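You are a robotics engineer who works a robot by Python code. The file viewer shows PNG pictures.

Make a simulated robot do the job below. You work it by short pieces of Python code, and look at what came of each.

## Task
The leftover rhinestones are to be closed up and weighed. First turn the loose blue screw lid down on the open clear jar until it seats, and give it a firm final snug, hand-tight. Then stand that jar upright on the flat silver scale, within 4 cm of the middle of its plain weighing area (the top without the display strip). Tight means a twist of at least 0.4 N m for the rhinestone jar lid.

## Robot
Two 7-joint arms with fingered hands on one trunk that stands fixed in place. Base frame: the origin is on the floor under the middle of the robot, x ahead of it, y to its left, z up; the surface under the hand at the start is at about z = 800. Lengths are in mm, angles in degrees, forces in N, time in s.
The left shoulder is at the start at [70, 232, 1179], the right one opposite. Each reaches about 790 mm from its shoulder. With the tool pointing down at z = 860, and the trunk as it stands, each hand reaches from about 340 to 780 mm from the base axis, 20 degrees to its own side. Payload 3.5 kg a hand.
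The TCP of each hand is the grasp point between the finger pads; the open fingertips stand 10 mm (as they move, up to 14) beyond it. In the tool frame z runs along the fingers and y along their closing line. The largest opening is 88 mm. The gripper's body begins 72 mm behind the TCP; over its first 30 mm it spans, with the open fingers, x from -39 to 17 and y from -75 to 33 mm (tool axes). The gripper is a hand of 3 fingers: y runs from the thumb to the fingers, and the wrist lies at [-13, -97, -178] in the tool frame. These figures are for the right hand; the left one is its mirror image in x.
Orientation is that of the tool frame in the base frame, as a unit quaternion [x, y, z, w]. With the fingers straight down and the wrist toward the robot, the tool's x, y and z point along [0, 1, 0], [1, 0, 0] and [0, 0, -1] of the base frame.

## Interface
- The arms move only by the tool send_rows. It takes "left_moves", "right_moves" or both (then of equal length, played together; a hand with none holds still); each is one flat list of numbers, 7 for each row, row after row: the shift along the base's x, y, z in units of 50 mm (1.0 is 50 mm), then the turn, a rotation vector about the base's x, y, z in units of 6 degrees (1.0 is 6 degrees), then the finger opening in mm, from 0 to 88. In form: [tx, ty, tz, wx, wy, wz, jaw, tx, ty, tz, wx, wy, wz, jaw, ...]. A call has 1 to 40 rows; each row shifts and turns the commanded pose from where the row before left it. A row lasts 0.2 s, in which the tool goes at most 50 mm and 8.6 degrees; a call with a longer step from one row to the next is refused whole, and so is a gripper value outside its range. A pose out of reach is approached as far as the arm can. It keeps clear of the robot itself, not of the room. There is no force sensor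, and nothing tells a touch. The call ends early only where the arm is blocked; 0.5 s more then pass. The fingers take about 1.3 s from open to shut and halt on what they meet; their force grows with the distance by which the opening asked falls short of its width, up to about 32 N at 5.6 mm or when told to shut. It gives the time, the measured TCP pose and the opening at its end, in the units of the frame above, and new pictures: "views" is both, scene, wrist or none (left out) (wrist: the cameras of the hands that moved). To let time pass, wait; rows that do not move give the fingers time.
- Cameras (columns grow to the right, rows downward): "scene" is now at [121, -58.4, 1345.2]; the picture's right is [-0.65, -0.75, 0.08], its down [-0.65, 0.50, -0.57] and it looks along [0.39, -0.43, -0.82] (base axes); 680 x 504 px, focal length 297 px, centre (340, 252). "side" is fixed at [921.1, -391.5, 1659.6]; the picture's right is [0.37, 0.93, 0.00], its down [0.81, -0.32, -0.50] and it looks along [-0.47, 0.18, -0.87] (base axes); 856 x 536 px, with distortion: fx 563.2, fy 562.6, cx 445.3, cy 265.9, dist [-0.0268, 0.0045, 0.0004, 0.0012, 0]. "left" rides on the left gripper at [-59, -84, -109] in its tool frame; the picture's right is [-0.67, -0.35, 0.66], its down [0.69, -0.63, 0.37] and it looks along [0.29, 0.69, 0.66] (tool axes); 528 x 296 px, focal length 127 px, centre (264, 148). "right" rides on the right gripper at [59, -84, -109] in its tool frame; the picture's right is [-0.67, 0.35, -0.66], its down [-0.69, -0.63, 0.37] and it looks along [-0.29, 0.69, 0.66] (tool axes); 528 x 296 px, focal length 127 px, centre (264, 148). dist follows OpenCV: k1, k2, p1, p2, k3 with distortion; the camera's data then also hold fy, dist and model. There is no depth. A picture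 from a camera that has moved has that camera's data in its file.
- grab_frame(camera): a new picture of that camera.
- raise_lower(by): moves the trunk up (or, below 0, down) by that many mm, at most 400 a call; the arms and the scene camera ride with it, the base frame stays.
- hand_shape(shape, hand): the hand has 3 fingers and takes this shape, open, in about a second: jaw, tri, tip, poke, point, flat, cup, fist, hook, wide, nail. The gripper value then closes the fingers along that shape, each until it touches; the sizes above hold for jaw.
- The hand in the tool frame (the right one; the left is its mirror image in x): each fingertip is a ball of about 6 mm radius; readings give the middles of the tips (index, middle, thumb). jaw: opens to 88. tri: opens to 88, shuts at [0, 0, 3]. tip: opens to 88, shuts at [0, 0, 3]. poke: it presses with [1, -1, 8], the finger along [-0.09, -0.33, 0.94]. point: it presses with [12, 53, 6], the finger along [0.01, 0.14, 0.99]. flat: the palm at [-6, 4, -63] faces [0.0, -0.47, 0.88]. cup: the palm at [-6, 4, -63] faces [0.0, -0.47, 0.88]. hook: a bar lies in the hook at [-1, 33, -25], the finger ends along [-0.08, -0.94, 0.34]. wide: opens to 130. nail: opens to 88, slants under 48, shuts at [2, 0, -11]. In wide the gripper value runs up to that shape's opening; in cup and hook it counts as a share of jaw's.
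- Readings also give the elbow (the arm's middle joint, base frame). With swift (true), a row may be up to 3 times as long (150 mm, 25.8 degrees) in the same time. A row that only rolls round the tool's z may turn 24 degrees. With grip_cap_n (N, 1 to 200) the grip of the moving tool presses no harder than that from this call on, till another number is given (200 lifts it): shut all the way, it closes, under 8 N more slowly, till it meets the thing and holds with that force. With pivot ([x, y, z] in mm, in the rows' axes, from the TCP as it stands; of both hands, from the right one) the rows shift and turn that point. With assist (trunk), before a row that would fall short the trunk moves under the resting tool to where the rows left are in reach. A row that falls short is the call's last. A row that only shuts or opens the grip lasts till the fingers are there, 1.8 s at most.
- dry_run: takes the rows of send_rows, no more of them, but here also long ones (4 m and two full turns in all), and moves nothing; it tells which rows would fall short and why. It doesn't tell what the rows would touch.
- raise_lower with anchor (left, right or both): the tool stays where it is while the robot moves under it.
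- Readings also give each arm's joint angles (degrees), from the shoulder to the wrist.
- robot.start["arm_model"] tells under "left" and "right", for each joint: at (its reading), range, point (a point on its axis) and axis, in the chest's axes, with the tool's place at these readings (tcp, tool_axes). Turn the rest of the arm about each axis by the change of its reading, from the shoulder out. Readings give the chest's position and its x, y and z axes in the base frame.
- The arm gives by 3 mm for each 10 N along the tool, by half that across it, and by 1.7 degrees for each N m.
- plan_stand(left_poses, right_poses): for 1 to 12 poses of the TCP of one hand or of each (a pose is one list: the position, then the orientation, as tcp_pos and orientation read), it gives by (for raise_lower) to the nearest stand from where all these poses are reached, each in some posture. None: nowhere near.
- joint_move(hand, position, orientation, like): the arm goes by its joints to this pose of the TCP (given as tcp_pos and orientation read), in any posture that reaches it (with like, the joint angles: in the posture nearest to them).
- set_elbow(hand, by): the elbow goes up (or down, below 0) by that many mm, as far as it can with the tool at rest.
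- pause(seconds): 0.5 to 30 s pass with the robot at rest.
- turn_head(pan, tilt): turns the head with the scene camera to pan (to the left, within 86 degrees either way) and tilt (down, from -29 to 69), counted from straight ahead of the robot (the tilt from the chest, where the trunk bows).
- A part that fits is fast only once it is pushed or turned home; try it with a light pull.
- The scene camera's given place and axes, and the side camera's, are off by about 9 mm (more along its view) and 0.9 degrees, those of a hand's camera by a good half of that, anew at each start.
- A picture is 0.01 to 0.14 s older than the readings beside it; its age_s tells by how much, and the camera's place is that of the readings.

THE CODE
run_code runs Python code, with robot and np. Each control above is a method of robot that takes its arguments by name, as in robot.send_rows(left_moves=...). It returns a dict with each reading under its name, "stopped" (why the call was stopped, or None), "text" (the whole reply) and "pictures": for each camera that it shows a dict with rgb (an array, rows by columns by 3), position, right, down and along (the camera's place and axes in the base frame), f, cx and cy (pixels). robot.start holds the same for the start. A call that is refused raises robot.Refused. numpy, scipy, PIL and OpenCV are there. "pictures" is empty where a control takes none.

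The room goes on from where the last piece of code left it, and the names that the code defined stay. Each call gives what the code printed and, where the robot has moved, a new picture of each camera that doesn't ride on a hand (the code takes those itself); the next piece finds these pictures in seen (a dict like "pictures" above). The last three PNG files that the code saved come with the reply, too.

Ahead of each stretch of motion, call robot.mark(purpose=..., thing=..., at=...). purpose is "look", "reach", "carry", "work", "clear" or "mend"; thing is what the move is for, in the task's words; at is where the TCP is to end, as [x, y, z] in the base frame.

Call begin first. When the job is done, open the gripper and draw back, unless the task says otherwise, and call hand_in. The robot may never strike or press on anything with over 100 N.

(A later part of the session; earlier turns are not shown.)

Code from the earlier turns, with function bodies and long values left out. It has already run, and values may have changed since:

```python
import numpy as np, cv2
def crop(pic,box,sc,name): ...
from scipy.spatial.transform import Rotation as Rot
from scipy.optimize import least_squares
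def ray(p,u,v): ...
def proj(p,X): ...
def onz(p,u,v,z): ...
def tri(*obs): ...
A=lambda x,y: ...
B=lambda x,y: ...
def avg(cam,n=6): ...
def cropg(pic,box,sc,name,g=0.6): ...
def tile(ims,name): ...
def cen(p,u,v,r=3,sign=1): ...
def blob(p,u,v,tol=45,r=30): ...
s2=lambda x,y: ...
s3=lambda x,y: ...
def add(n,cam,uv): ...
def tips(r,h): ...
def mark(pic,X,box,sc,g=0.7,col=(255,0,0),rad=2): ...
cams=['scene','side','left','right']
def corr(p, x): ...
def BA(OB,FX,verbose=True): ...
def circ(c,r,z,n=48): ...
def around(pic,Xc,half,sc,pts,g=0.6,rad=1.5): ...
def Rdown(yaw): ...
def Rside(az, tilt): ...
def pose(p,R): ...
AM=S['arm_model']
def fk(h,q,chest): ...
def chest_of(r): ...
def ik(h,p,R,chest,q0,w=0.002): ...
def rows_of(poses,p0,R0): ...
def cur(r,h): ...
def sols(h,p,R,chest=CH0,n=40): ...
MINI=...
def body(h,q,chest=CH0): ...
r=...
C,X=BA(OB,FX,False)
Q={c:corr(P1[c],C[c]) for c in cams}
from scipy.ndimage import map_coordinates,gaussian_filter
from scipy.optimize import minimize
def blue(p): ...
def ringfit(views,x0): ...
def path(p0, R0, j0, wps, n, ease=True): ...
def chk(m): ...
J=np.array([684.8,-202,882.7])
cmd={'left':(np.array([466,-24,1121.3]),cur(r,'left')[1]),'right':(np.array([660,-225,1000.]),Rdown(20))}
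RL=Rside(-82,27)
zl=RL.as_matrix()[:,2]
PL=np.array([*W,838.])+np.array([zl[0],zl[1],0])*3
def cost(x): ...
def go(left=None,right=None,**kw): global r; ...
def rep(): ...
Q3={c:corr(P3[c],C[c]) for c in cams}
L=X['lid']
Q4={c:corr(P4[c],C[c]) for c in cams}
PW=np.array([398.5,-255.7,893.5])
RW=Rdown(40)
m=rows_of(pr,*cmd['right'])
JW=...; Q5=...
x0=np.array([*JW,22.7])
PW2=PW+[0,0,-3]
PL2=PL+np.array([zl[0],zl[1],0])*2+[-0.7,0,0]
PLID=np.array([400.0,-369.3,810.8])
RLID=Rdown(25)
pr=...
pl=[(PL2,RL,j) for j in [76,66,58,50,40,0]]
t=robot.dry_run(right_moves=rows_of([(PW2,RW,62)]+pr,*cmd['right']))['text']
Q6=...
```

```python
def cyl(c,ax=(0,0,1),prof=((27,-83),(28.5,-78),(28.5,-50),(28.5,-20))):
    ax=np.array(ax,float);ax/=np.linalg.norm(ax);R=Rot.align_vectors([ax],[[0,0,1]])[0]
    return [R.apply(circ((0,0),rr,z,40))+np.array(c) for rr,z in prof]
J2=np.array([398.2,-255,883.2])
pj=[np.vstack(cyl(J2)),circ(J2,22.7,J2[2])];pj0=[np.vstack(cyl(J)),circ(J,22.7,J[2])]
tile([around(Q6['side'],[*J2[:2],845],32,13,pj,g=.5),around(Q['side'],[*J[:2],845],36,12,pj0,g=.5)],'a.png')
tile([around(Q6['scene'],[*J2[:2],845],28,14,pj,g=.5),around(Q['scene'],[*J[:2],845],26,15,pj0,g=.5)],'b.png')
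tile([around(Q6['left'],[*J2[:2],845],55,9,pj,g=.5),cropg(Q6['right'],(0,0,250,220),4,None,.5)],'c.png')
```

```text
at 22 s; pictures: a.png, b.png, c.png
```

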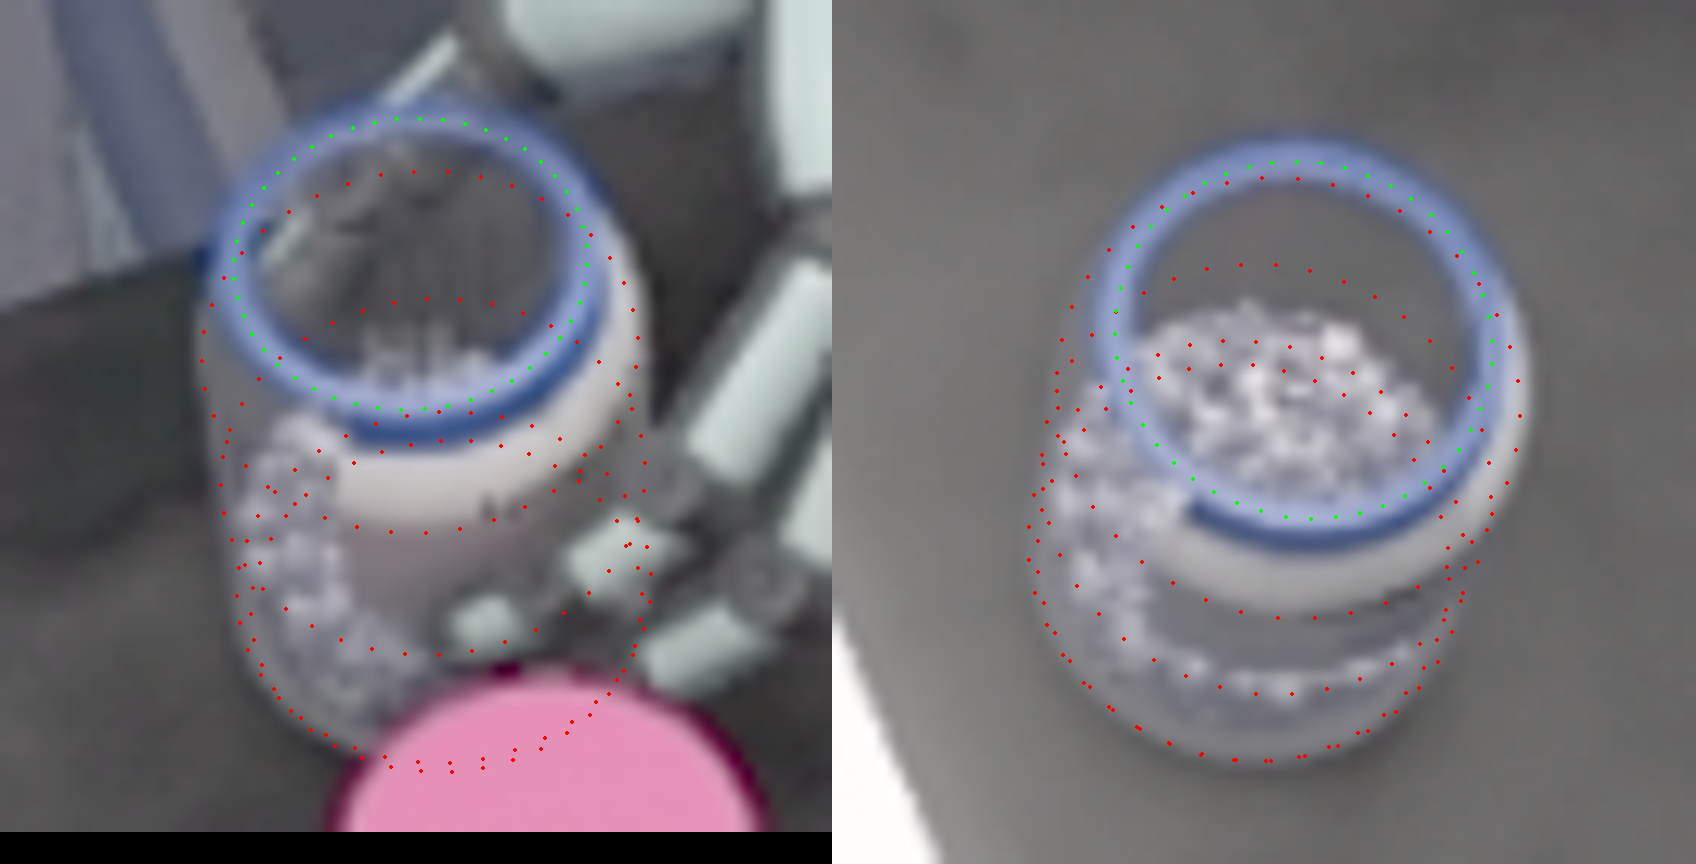

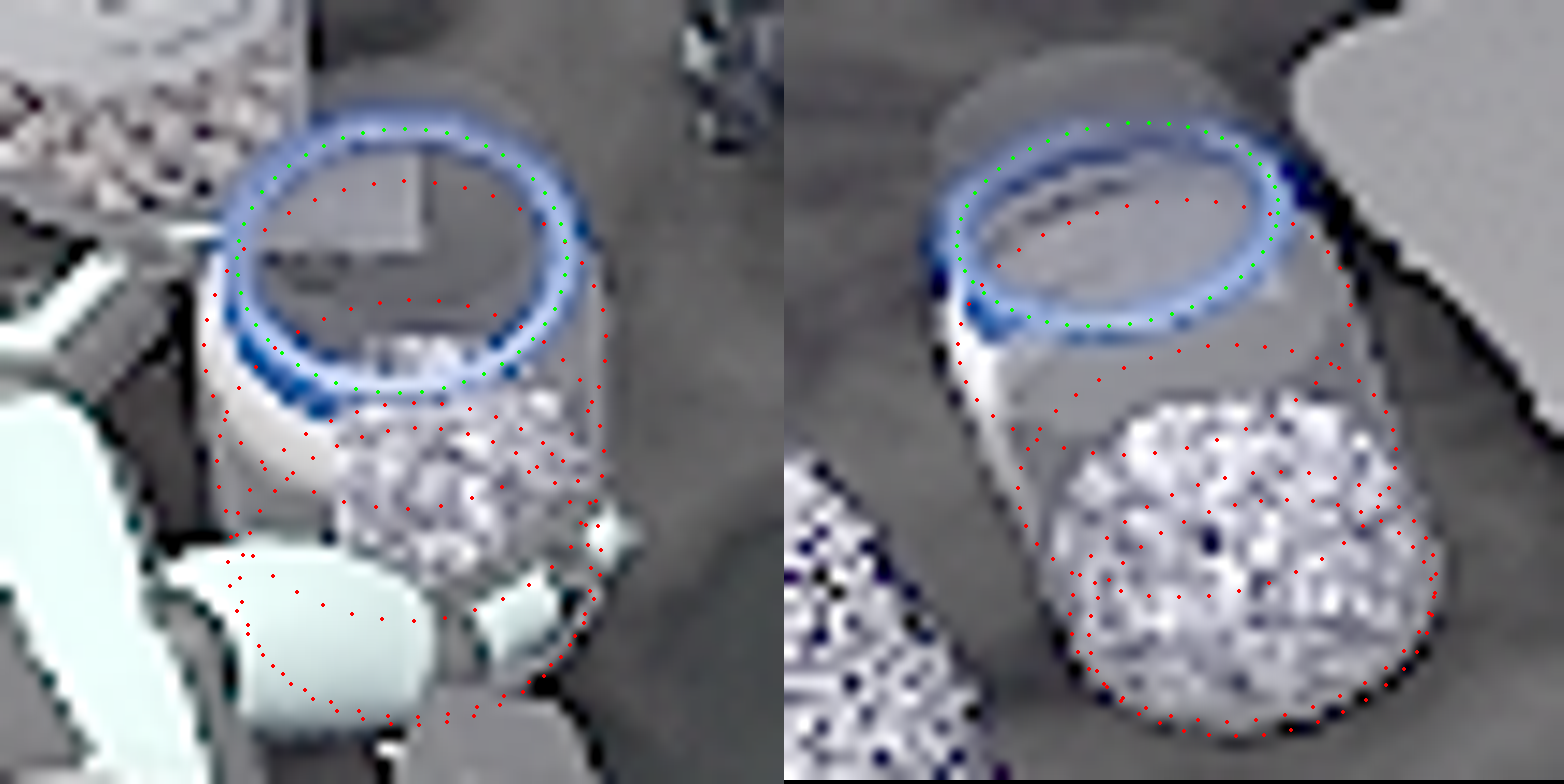

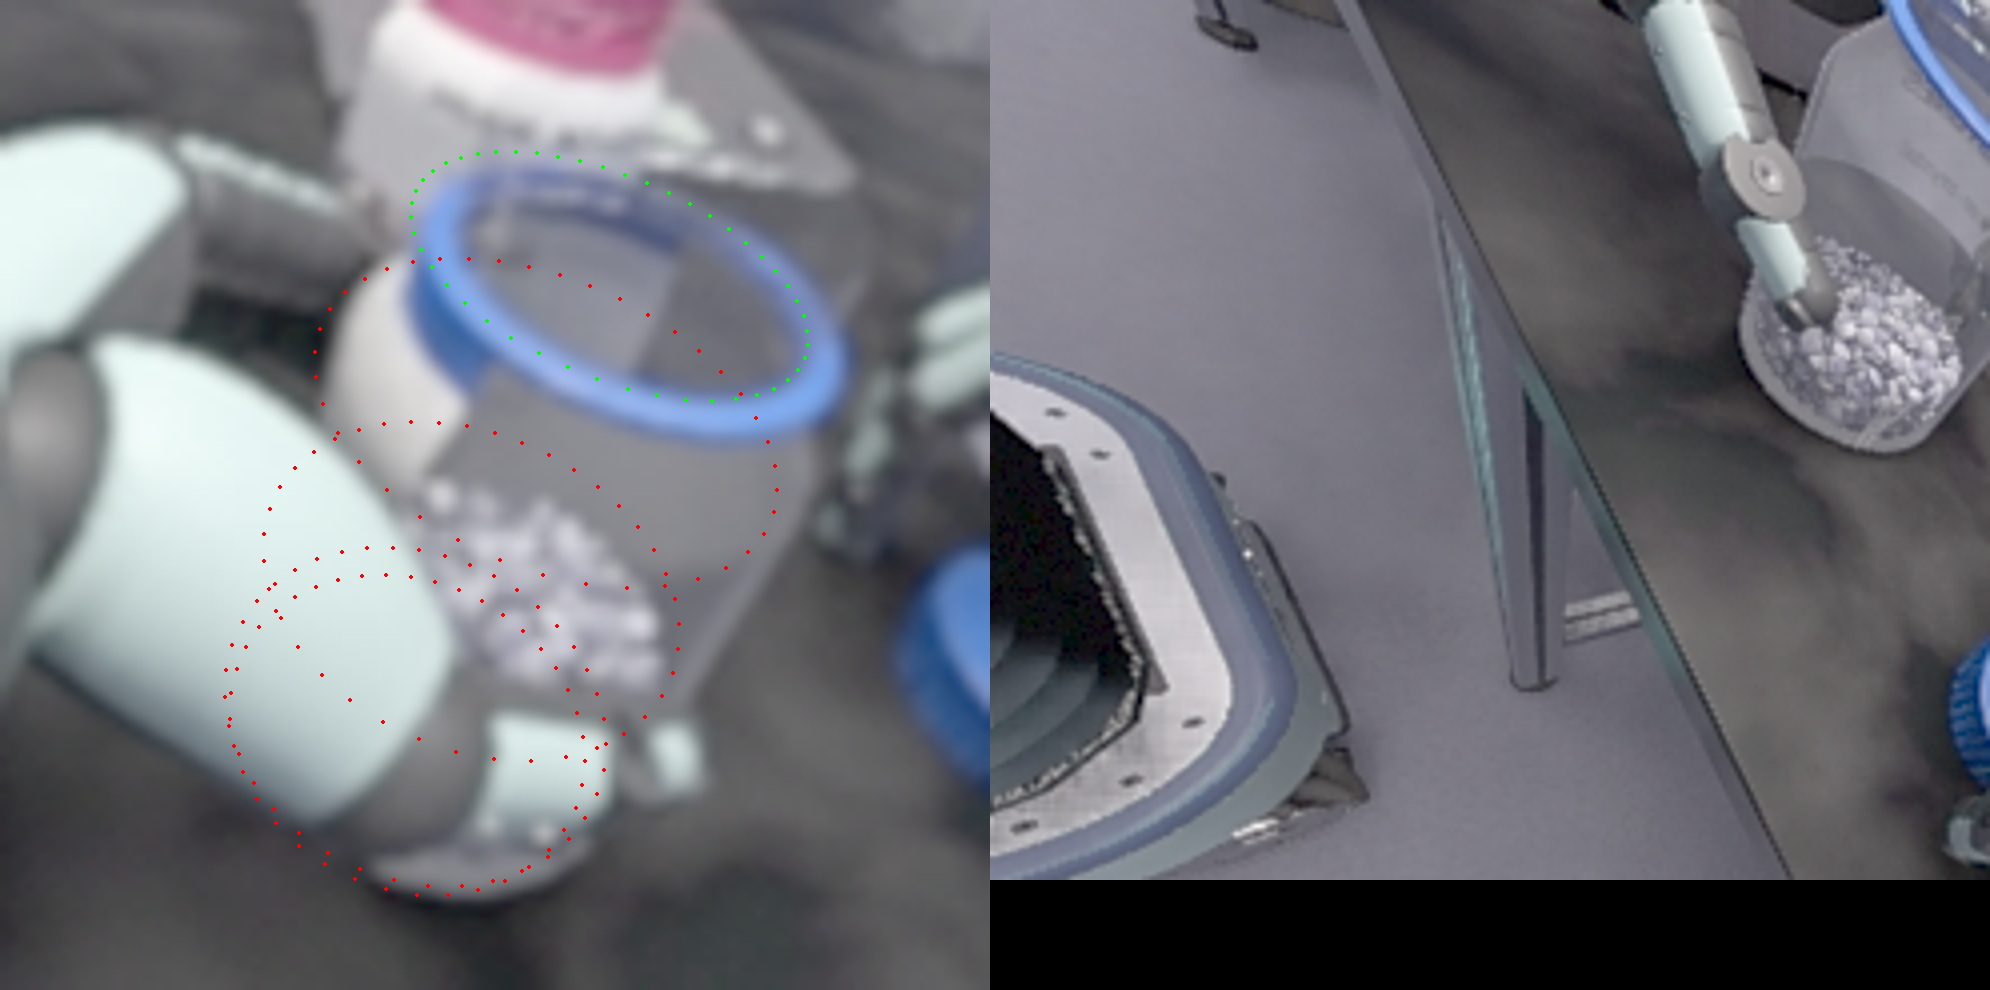

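```python
PLID=PLID+[-0.6,-2.2,0]
robot.mark(purpose='reach',thing='blue screw lid',at=[float(v) for v in PLID])
go(right=[(PLID,RLID,58),(PLID,RLID,0)],grip_cap_n=20)
P7={c:avg(c,3) for c in cams};Q7={c:corr(P7[c],C[c]) for c in cams}
pj=[np.vstack([tips(r,'right')]),circ(L,25,L[2]),circ(L,25,799.5)]
tile([around(Q7['right'],L,45,9,pj,rad=2),around(Q7['left'],L,35,11,pj,rad=2)],'a.png')
tile([around(Q7['scene'],L,25,14,pj,rad=2),around(Q7['side'],L,30,12,pj,rad=2)],'b.png')
```

```text
t 23.5 stopped None
left [ 398.  -260.1  837.7] dpos [-0.92  0.31 -0.3 ] drot [ 0.2  -0.01  0.19] gap 43.2 [[-5.6, 31.7, 3.4], [9.1, 33.4, 2.3], [0.3, -29.1, 1.5]] [47.1, -1.4, -73.7, 82.5, -8.1, -57.6, 156.5]
right [ 400.1 -371.8  810.1] dpos [ 0.7 -0.3 -0.7] drot [ 0.1  -0.06  0.16] gap 42.7 [[5.7, 25.6, 3.3], [-9.2, 26.2, 2.7], [0.6, -29.4, 1.9]] [22.0, 92.5, -50.0, 116.5, 62.4, -24.3, 32.3]
at 23 s; pictures: scene, side, a.png, b.png
```

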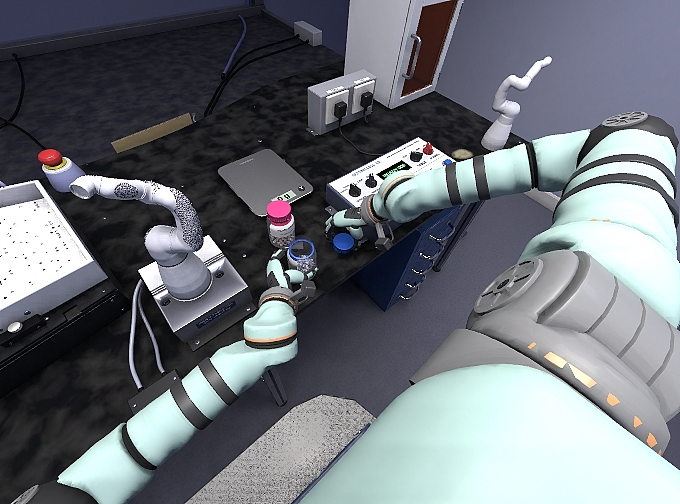

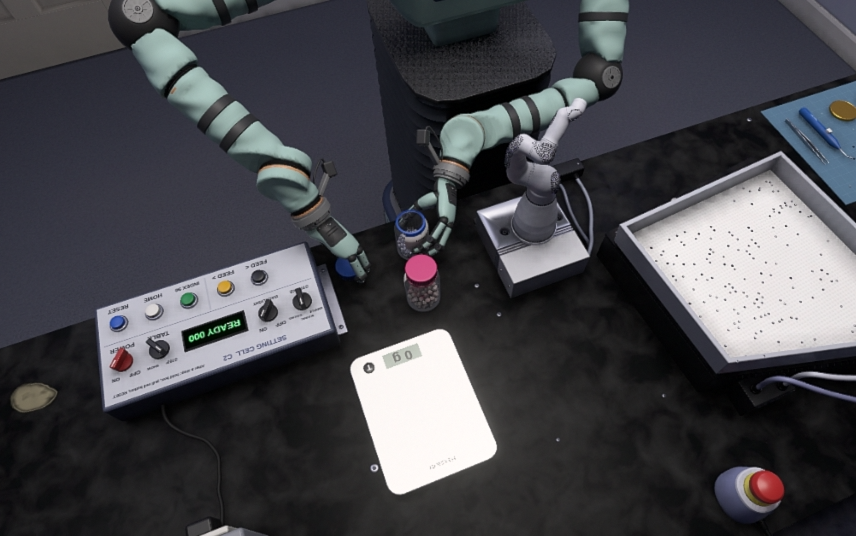

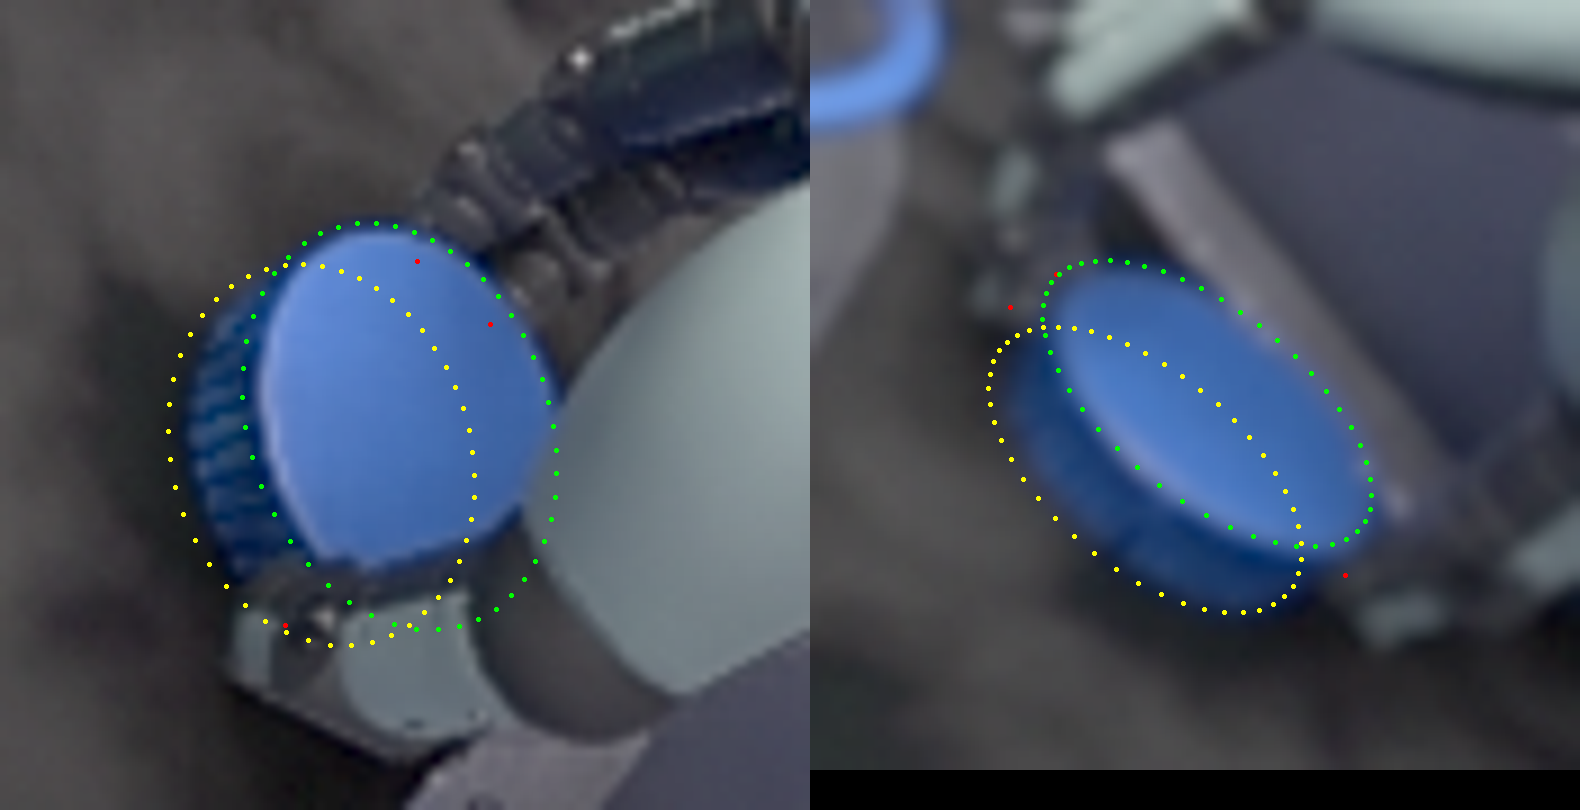

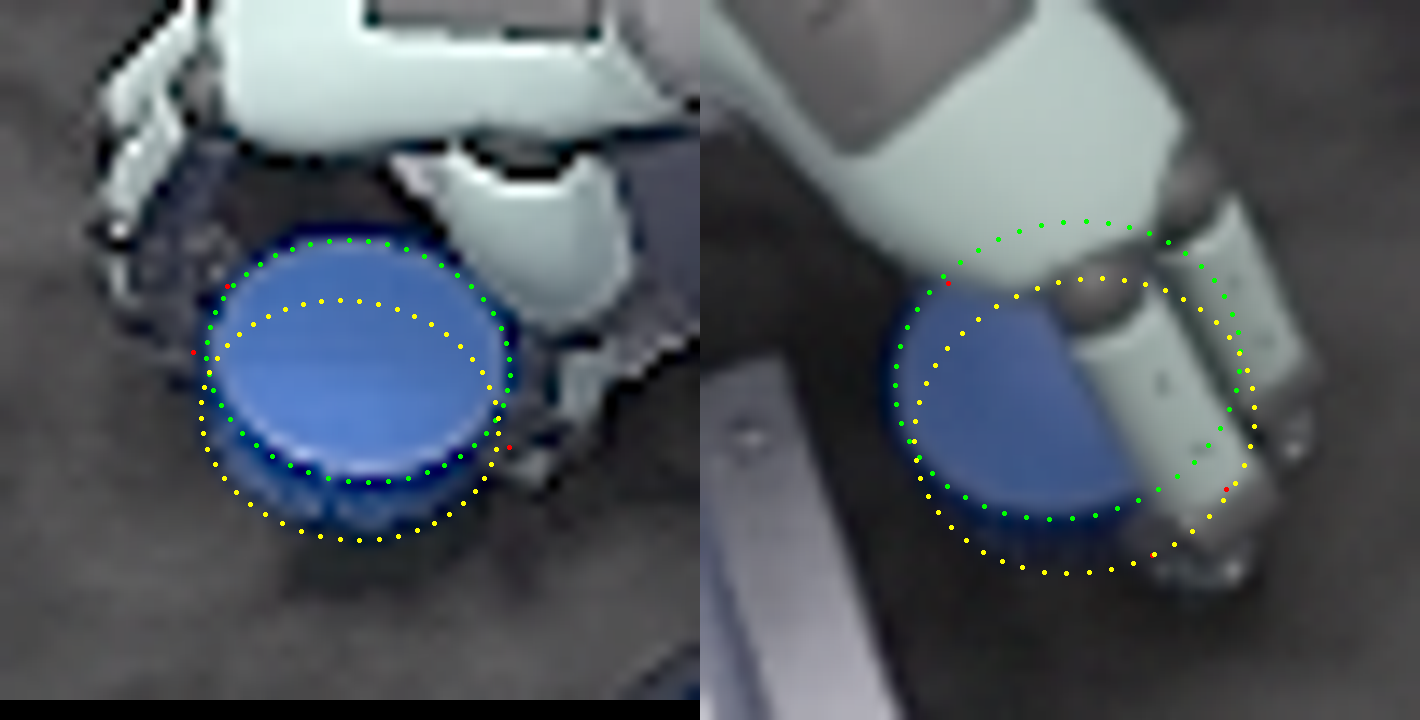

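```python
LT=np.array([0,-1.5,0])
def tcp_for(c,z,yaw):
    o=Rdown(yaw).apply(LT);return np.array([c[0]-o[0],c[1]-o[1],z])
def carry(y0):
    f=lambda a:Rdown(25+(y0-25)*a)
    return path(*cmd['right'],0,[([399.4,-370,845],f(0.03),0),([399,-345,905],f(.35),0),([398.5,-295,935],f(.75),0),(tcp_for(J2,928,y0),f(1),0),(tcp_for(J2,916,y0),f(1),0)],int(12+y0/12))
for y0 in [90,105,120,140,160]:
    pr=carry(y0);st=[(tcp_for(J2,900,y0),Rdown(y0),0)]+[(tcp_for(J2,898,y),Rdown(y),0) for y in np.arange(y0-15,-61,-15)]
    m=rows_of(pr+st,*cmd['right']);print(y0,len(pr),chk(m[:7*len(pr)]),robot.dry_run(right_moves=m[:280])['text'].split('\n')[0][:300])
```

```text
90 19 (19, np.float64(20.2), np.float64(4.2)) right hand would fall short: row 30 (row 30: joint 7 at its end (1 is at the shoulder); short by 2.0 mm and 16.0 degrees; another posture of the arm reaches the last pose; with assist the robot looks for a place from which the rows are in reach)
105 20 (20, np.float64(21.9), np.float64(4.8)) right hand would fall short: row 32 (row 32: joint 7 at its end (1 is at the shoulder); short by 2.0 mm and 16.0 degrees; another posture of the arm reaches the last pose; with assist the robot looks for a place from which the rows are in reach)
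120 22 (22, np.float64(22.3), np.float64(5.0)) right hand would fall short: row 35 (row 35: joint 7 at its end (1 is at the shoulder); short by 1.0 mm and 16.0 degrees; another posture of the arm reaches the last pose; with assist the robot looks for a place from which the rows are in reach)
140 23 (23, np.float64(22.8), np.float64(5.7)) right hand would fall short: row 37 (row 37: joint 7 at its end (1 is at the shoulder); short by 1.0 mm and 11.0 degrees; another posture of the arm reaches the last pose; with assist the robot looks for a place from which the rows are in reach)
160 25 (25, np.float64(22.7), np.float64(6.1)) right hand would fall short: row 40 (row 40: joint 7 at its end (1 is at the shoulder); short by 1.0 mm and 5.0 degrees; another posture of the arm reaches the last pose; with assist the robot looks for a place from which the rows are in reach)
at 23 s; pictures: scene, side
```

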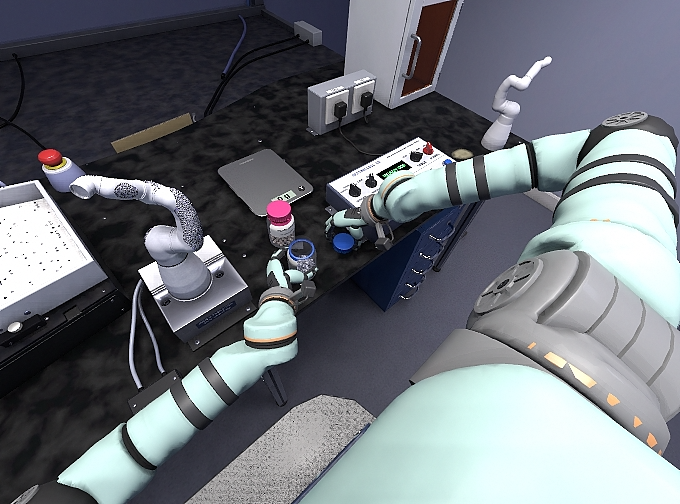

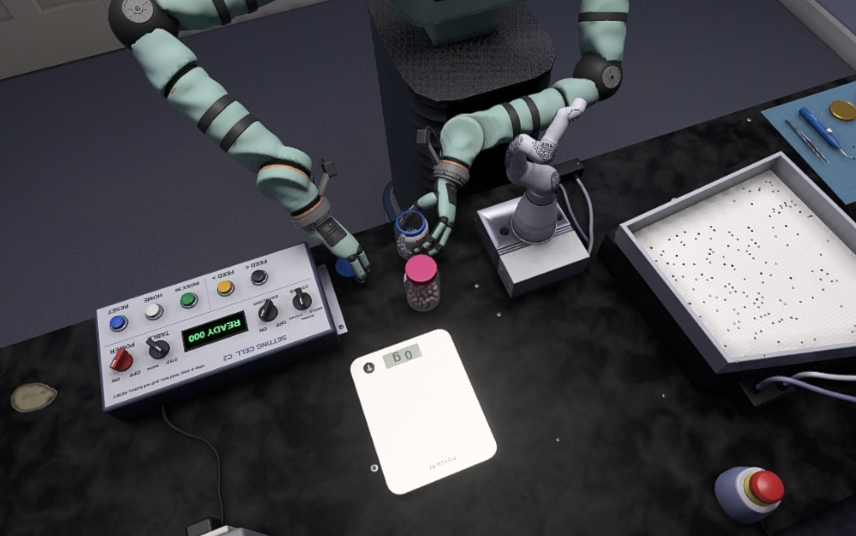

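```python
ch=chest_of(r);rgR=np.array(AM['right']['range'])
def ikm(p,R,q0):
    def f(q):
        a,b,_,_=fk('right',q,ch);m=np.minimum(q-rgR[:,0],rgR[:,1]-q)
        return np.r_[a-p,3*np.degrees(Rot.from_matrix(b@R.as_matrix().T).as_rotvec()),0.01*(q-q0),0.02*np.clip(20-m,0,None)]
    o=least_squares(f,np.clip(q0,rgR[:,0]+.1,rgR[:,1]-.1),bounds=(rgR[:,0],rgR[:,1]));return o.x,np.linalg.norm(o.fun[:6])
bl=body('left',np.array(r['left_joint angles']),ch)
for ys in [np.arange(40,171,10),np.arange(40,-51,-10)]:
    q=np.array([37.0, 89.7, -47.4, 131.3, 77.2, -45.1, 32.2])
    for y in ys:
        q,e=ikm(tcp_for(J2,898,y),Rdown(y),q);b=body('right',q,ch)
        print(y,q.round(0),round(e,1),'elb',b[7].round(0),'wrist',b[-1].round(0),'mini',np.linalg.norm(b[:,None]-MINI[None],axis=2).min().round(),'cam-left',np.linalg.norm(b[5]-bl,axis=1).min().round())
```

```text
40 [ 38.  88. -47. 131.  78. -47.  33.] 0.0 elb [ 147. -531. 1153.] wrist [ 333. -326. 1076.] mini 127.0 cam-left 89.0
50 [ 38.  88. -47. 127.  91. -45.  12.] 0.0 elb [ 149. -530. 1152.] wrist [ 347. -336. 1076.] mini 123.0 cam-left 102.0
60 [ 38.  86. -45. 123. 104. -48.  -6.] 0.0 elb [ 153. -529. 1145.] wrist [ 362. -344. 1076.] mini 121.0 cam-left 115.0
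70 [ 38.  84. -44. 120. 115. -54. -21.] 0.0 elb [ 159. -526. 1136.] wrist [ 378. -349. 1076.] mini 121.0 cam-left 128.0
80 [ 40.  81. -43. 116. 124. -62. -31.] 0.0 elb [ 168. -522. 1126.] wrist [ 394. -351. 1076.] mini 123.0 cam-left 142.0
90 [ 42.  79. -44. 112. 130. -71. -40.] 0.0 elb [ 180. -516. 1118.] wrist [ 411. -350. 1076.] mini 126.0 cam-left 154.0
100 [ 44.  76. -45. 109. 136. -80. -46.] 0.0 elb [ 193. -509. 1111.] wrist [ 427. -347. 1076.] mini 131.0 cam-left 166.0
110 [ 47.  73. -46. 105. 140. -88. -51.] 0.0 elb [ 206. -501. 1107.] wrist [ 443. -340. 1076.] mini 137.0 cam-left 177.0
120 [ 50.  71. -48. 102. 145. -97. -55.] 0.0 elb [ 220. -492. 1103.] wrist [ 457. -331. 1076.] mini 144.0 cam-left 187.0
130 [  53.   68.  -50.  100.  148. -105.  -59.] 0.0 elb [ 234. -483. 1100.] wrist [ 469. -320. 1076.] mini 152.0 cam-left 193.0
140 [  56.   66.  -52.   98.  151. -113.  -62.] 0.0 elb [ 246. -473. 1099.] wrist [ 479. -307. 1076.] mini 160.0 cam-left 193.0
150 [  59.   64.  -55.   97.  154. -120.  -66.] 0.0 elb [ 259. -464. 1102.] wrist [ 487. -292. 1076.] mini 165.0 cam-left 192.0
160 [  63.   63.  -59.   96.  157. -125.  -70.] 0.0 elb [ 270. -455. 1109.] wrist [ 492. -276. 1076.] mini 155.0 cam-left 188.0
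170 [  67.   62.  -65.   96.  158. -128.  -75.] 0.0 elb [ 281. -447. 1119.] wrist [ 494. -259. 1076.] mini 144.0 cam-left 184.0
40 [ 38.  88. -47. 131.  78. -47.  33.] 0.0 elb [ 147. -531. 1153.] wrist [ 333. -326. 1076.] mini 127.0 cam-left 89.0
30 [ 35.  87. -44. 134.  69. -54.  52.] 0.0 elb [ 146. -531. 1142.] wrist [ 322. -314. 1076.] mini 132.0 cam-left 78.0
20 [ 33.  84. -42. 136.  63. -64.  68.] 0.0 elb [ 148. -529. 1129.] wrist [ 313. -300. 1076.] mini 139.0 cam-left 70.0
10 [ 33.  81. -41. 138.  61. -75.  84.] 0.0 elb [ 154. -525. 1113.] wrist [ 306. -284. 1076.] mini 146.0 cam-left 65.0
0 [ 34.  77. -41. 139.  62. -88.  98.] 0.0 elb [ 164. -518. 1097.] wrist [ 303. -268. 1076.] mini 154.0 cam-left 66.0
-10 [  36.   73.  -42.  140.   65. -102.  112.] 0.0 elb [ 176. -509. 1080.] wrist [ 302. -251. 1076.] mini 148.0 cam-left 72.0
-20 [  38.   69.  -44.  139.   70. -116.  128.] 0.0 elb [ 190. -498. 1067.] wrist [ 304. -234. 1076.] mini 130.0 cam-left 81.0
-30 [  41.   66.  -47.  138.   78. -129.  145.] 0.0 elb [ 207. -486. 1061.] wrist [ 309. -218. 1076.] mini 113.0 cam-left 92.0
-40 [  47.   64.  -52.  137.   89. -141.  164.] 0.0 elb [ 227. -476. 1066.] wrist [ 317. -203. 1076.] mini 95.0 cam-left 105.0
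-50 [  76.   71.  -84.  134.   90. -119.  172.] 11.0 elb [ 265. -468. 1165.] wrist [ 333. -202. 1080.] mini 81.0 cam-left 119.0
at 23 s; pictures: none, as the robot has not moved
```

```python
Y0=150
pr=carry(Y0);print(chk(rows_of(pr,*cmd['right'])))
robot.mark(purpose='carry',thing='blue screw lid',at=[float(v) for v in pr[-1][0]])
go(right=pr);print(r['text'][-420:])
def snap():
    P={c:avg(c,3) for c in cams};return {c:corr(P[c],C[c]) for c in cams}
Q8=snap()
def lidpred():
    p,R=cur(r,'right');return p+R.apply([0,-1.5,-5.7])
Lp=lidpred();print(Lp)
pj=[circ(J2,22.7,J2[2]),circ(Lp,25,Lp[2]),circ(Lp,25,Lp[2]-16),circ(J2,20,898)]
tile([around(Q8['right'],[*J2[:2],900],50,8,pj,rad=2),around(Q8['left'],[*J2[:2],900],55,8,pj,rad=2)],'a.png')
tile([around(Q8['scene'],[*J2[:2],900],28,14,pj,rad=2),around(Q8['side'],[*J2[:2],900],32,12,pj,rad=2)],'b.png')
```

```text
(24, np.float64(22.8), np.float64(5.9))
t 28.7 stopped None
left [ 398.  -260.2  837.6] dpos [-0.92  0.21 -0.4 ] drot [ 0.2  -0.09  0.05] gap 43.1 [[-5.4, 31.5, 3.4], [7.4, 33.6, 3.1], [-1.1, -28.6, 1.8]] [46.7, -1.6, -73.2, 82.9, -8.1, -57.8, 155.7]
right [ 395.8 -255.   916.1] dpos [-1.1  -0.75  0.1 ] drot [0.  0.  0.1] gap 38.2 [[5.7, 25.6, 3.3], [-9.2, 26.2, 2.7], [0.2, -26.9, 2.2]] [62.0, 67.0, -56.5, 99.1, 157.3, -119.3, -64.6]
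 25.6, 3.3], [-9.2, 26.2, 2.7], [0.2, -26.9, 2.2]]
right_joint angles: [62.0, 67.0, -56.5, 99.1, 157.3, -119.3, -64.6]
right_elbow: [258.1, -469.5, 1119.0]
right joints allow a turn about the tool's z of: [190.0, -160.0]
trunk travel left (down, up): [-236.0, 219.0]
chest position: [11.2, -0.2, 1157.9]
chest axes: [[0.9915, 0.0003, -0.1304], [0.0, 1.0, 0.0018], [0.1304, -0.0018, 0.9915]]
head pan, tilt: [-41.1, 49.2]
[ 397.1  -255.75  921.8 ]
at 29 s; pictures: scene, side, a.png, b.png
```

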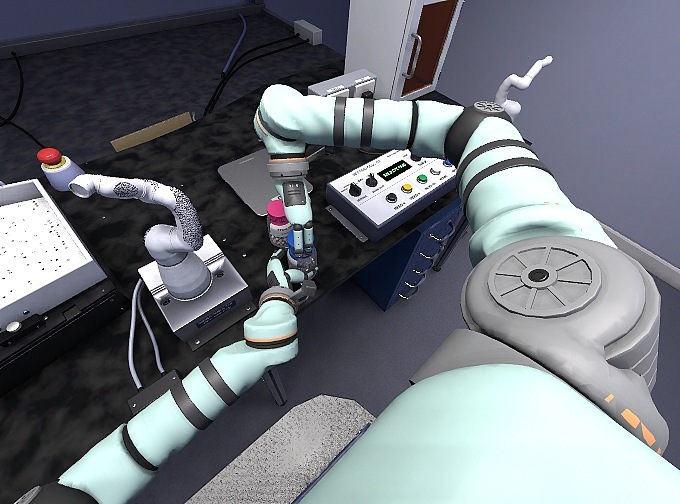

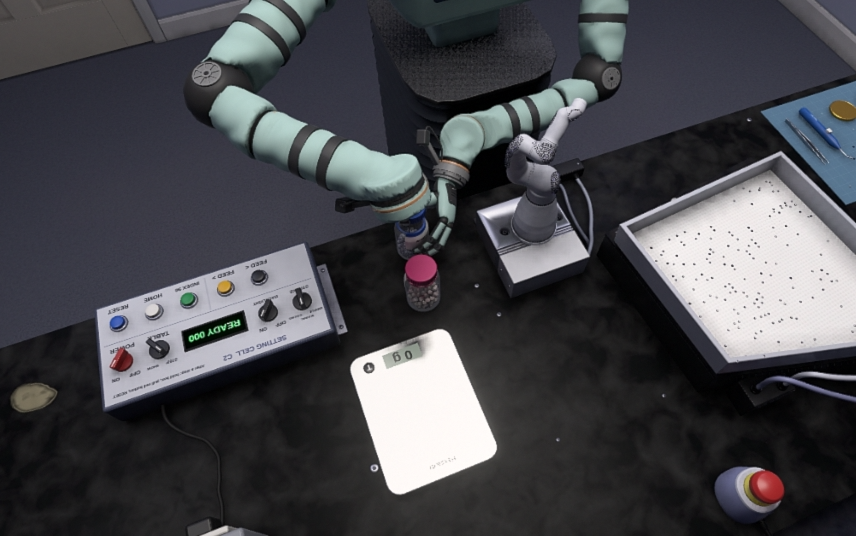

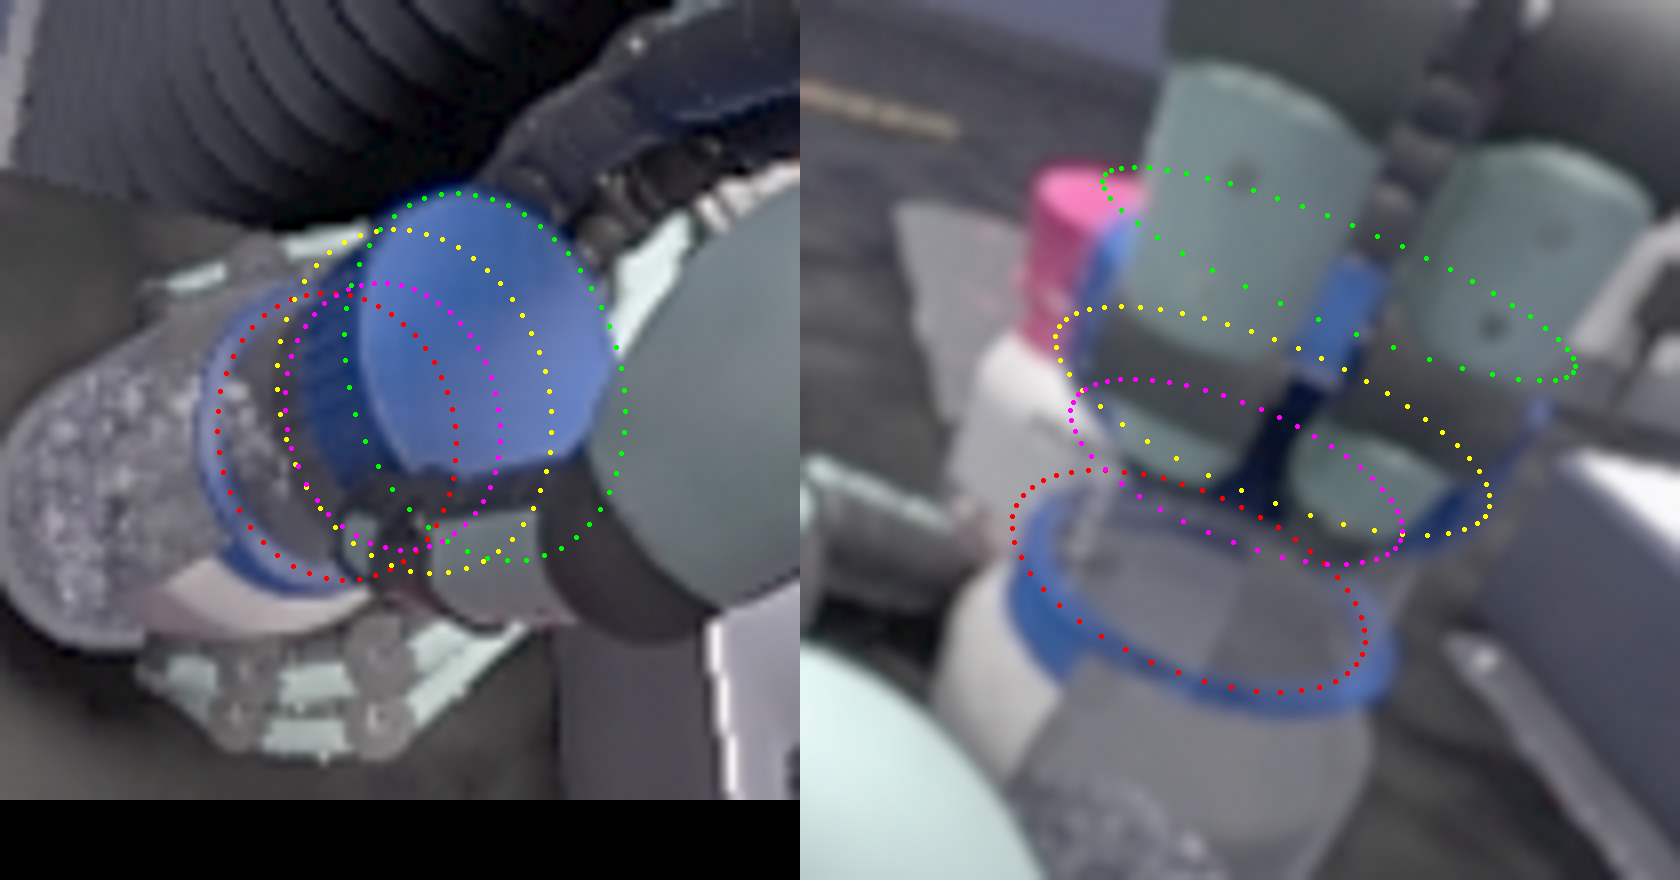

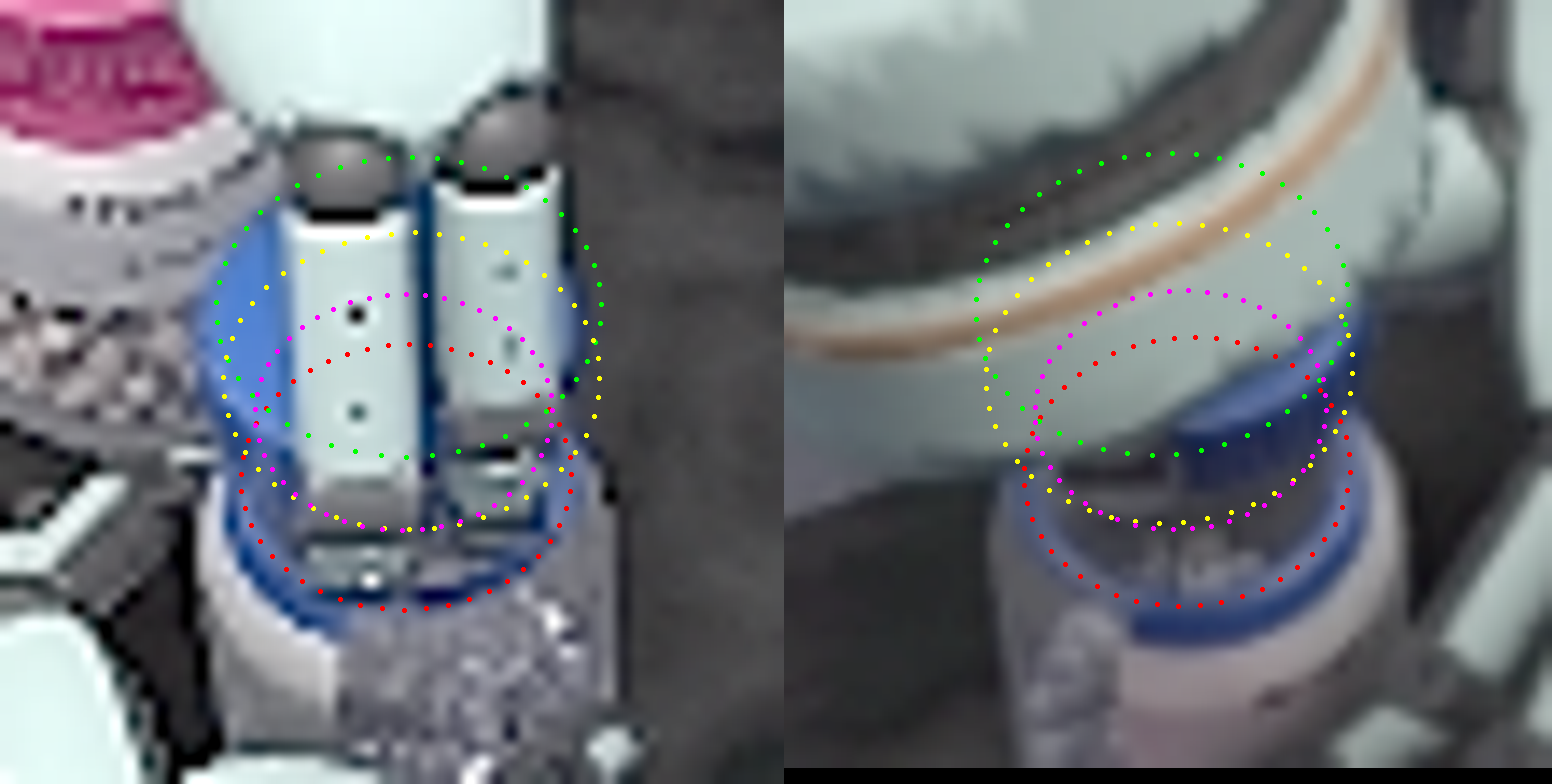

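```python
box=(225,135,305,215)
tile([cropg(Q7['right'],box,10,None,.6),cropg(Q8['right'],box,10,None,.6)],'a.png')
def edgefit(views,c0,rad,free=(0,1),arcs=None,chan=None,sign=1):
    # pull a circle onto the strongest outward drop of the channel
    chan=chan or (lambda p: p['rgb'][...,2].astype(float))
    Bs=[chan(v) for v in views]
    def pts(x,rr):
        c=np.array(c0,float);ax=np.zeros(3);k=0;v=np.r_[c,0,0,rr];v[list(free)]+=x
        return Rot.from_rotvec(np.radians([v[3],v[4],0])).apply(circ((0,0),v[5],0,120))+v[:3]
    def f(x):
        s=0
        for i,(v,b) in enumerate(zip(views,Bs)):
            u1=proj(v,pts(x,rad-.7));u2=proj(v,pts(x,rad+.7))
            d=map_coordinates(b,[u1[:,1],u1[:,0]],order=3)-map_coordinates(b,[u2[:,1],u2[:,0]],order=3)
            s+=np.sqrt(np.clip(sign*d,0,None)+1).mean()
        return -s
    n=len(free);o=minimize(f,np.zeros(n),method='Nelder-Mead',options=dict(initial_simplex=np.vstack([np.zeros(n),np.eye(n)*1.5]),xatol=.03,fatol=1e-4))
    v=np.r_[c0,0,0,rad].astype(float);v[list(free)]+=o.x;return v
def sub(v,c,h=70):
    u,w=proj(v,c)[0];x0=max(0,int(u-h));y0=max(0,int(w-h));q=dict(v);q['rgb']=v['rgb'][y0:y0+2*h,x0:x0+2*h];q['cx']=v['cx']-x0;q['cy']=v['cy']-y0;return q
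print('flat  ',edgefit([sub(Q7['right'],L)],L,24.5,(0,1,5)),edgefit([sub(Q7['right'],L)],L,24.5,(0,1,3,4,5)))
print('fixed ',edgefit([sub(Q['side'],L),sub(Q['scene'],L)],L,24.5,(0,1,2,5)))
print('hover ',edgefit([sub(Q8['right'],Lp)],Lp,24.5,(0,1,5)),edgefit([sub(Q8['right'],Lp)],Lp,24.5,(0,1,3,4,5)))
def ringxy(views,c):
    Bs=[blue(v) for v in views]
    def f(x):
        return -sum(map_coordinates(b,proj(v,circ(x,22.7,c[2],90)).T[::-1],order=1).mean() for v,b in zip(views,Bs))
    return minimize(f,np.array(c[:2]),method='Nelder-Mead',options=dict(initial_simplex=np.vstack([c[:2],c[:2]+np.eye(2)]))).x
print('ring6',[ringxy([Q6[c]],J2) for c in ['scene','side','left']]);print('ring7',[ringxy([Q7[c]],J2) for c in ['scene','side','left']])
print('ring8',[ringxy([Q8[c]],J2) for c in ['side','left','right']])
ims=[]
Lh=Lp+[0.3,2.2,0]
pj=[circ(J2,22.7,J2[2]),circ(Lh,24.5,Lh[2]),circ(Lh,24.5,Lh[2]-15.5)]
tile([around(Q8['scene'],[*J2[:2],900],24,16,pj,rad=2),around(Q8['side'],[*J2[:2],900],24,16,pj,rad=2)],'b.png')
tile([around(Q8['right'],[*J2[:2],900],40,10,pj,rad=2),around(Q8['left'],[*J2[:2],900],48,9,pj,rad=2)],'c.png')
```

```text
flat   [ 399.64 -371.87  815.72    0.      0.     23.83] [ 399.4  -371.51  815.72    1.6    -3.37   23.07]
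fixed  [ 398.6  -371.66  816.62    0.      0.     24.35]
hover  [ 394.6  -255.79  921.8     0.      0.     23.06] [ 392.45 -257.58  921.8    11.63    6.13   19.5 ]
ring6 [array([ 398.78, -254.69]), array([ 398.18, -254.71]), array([ 395.53, -256.81])]
ring7 [array([ 398.82, -254.77]), array([ 398.18, -254.72]), array([ 395.53, -256.93])]
ring8 [array([ 400.46, -254.94]), array([ 396.07, -256.56]), array([ 398.28, -256.55])]
at 29 s; pictures: a.png, b.png, c.png
```

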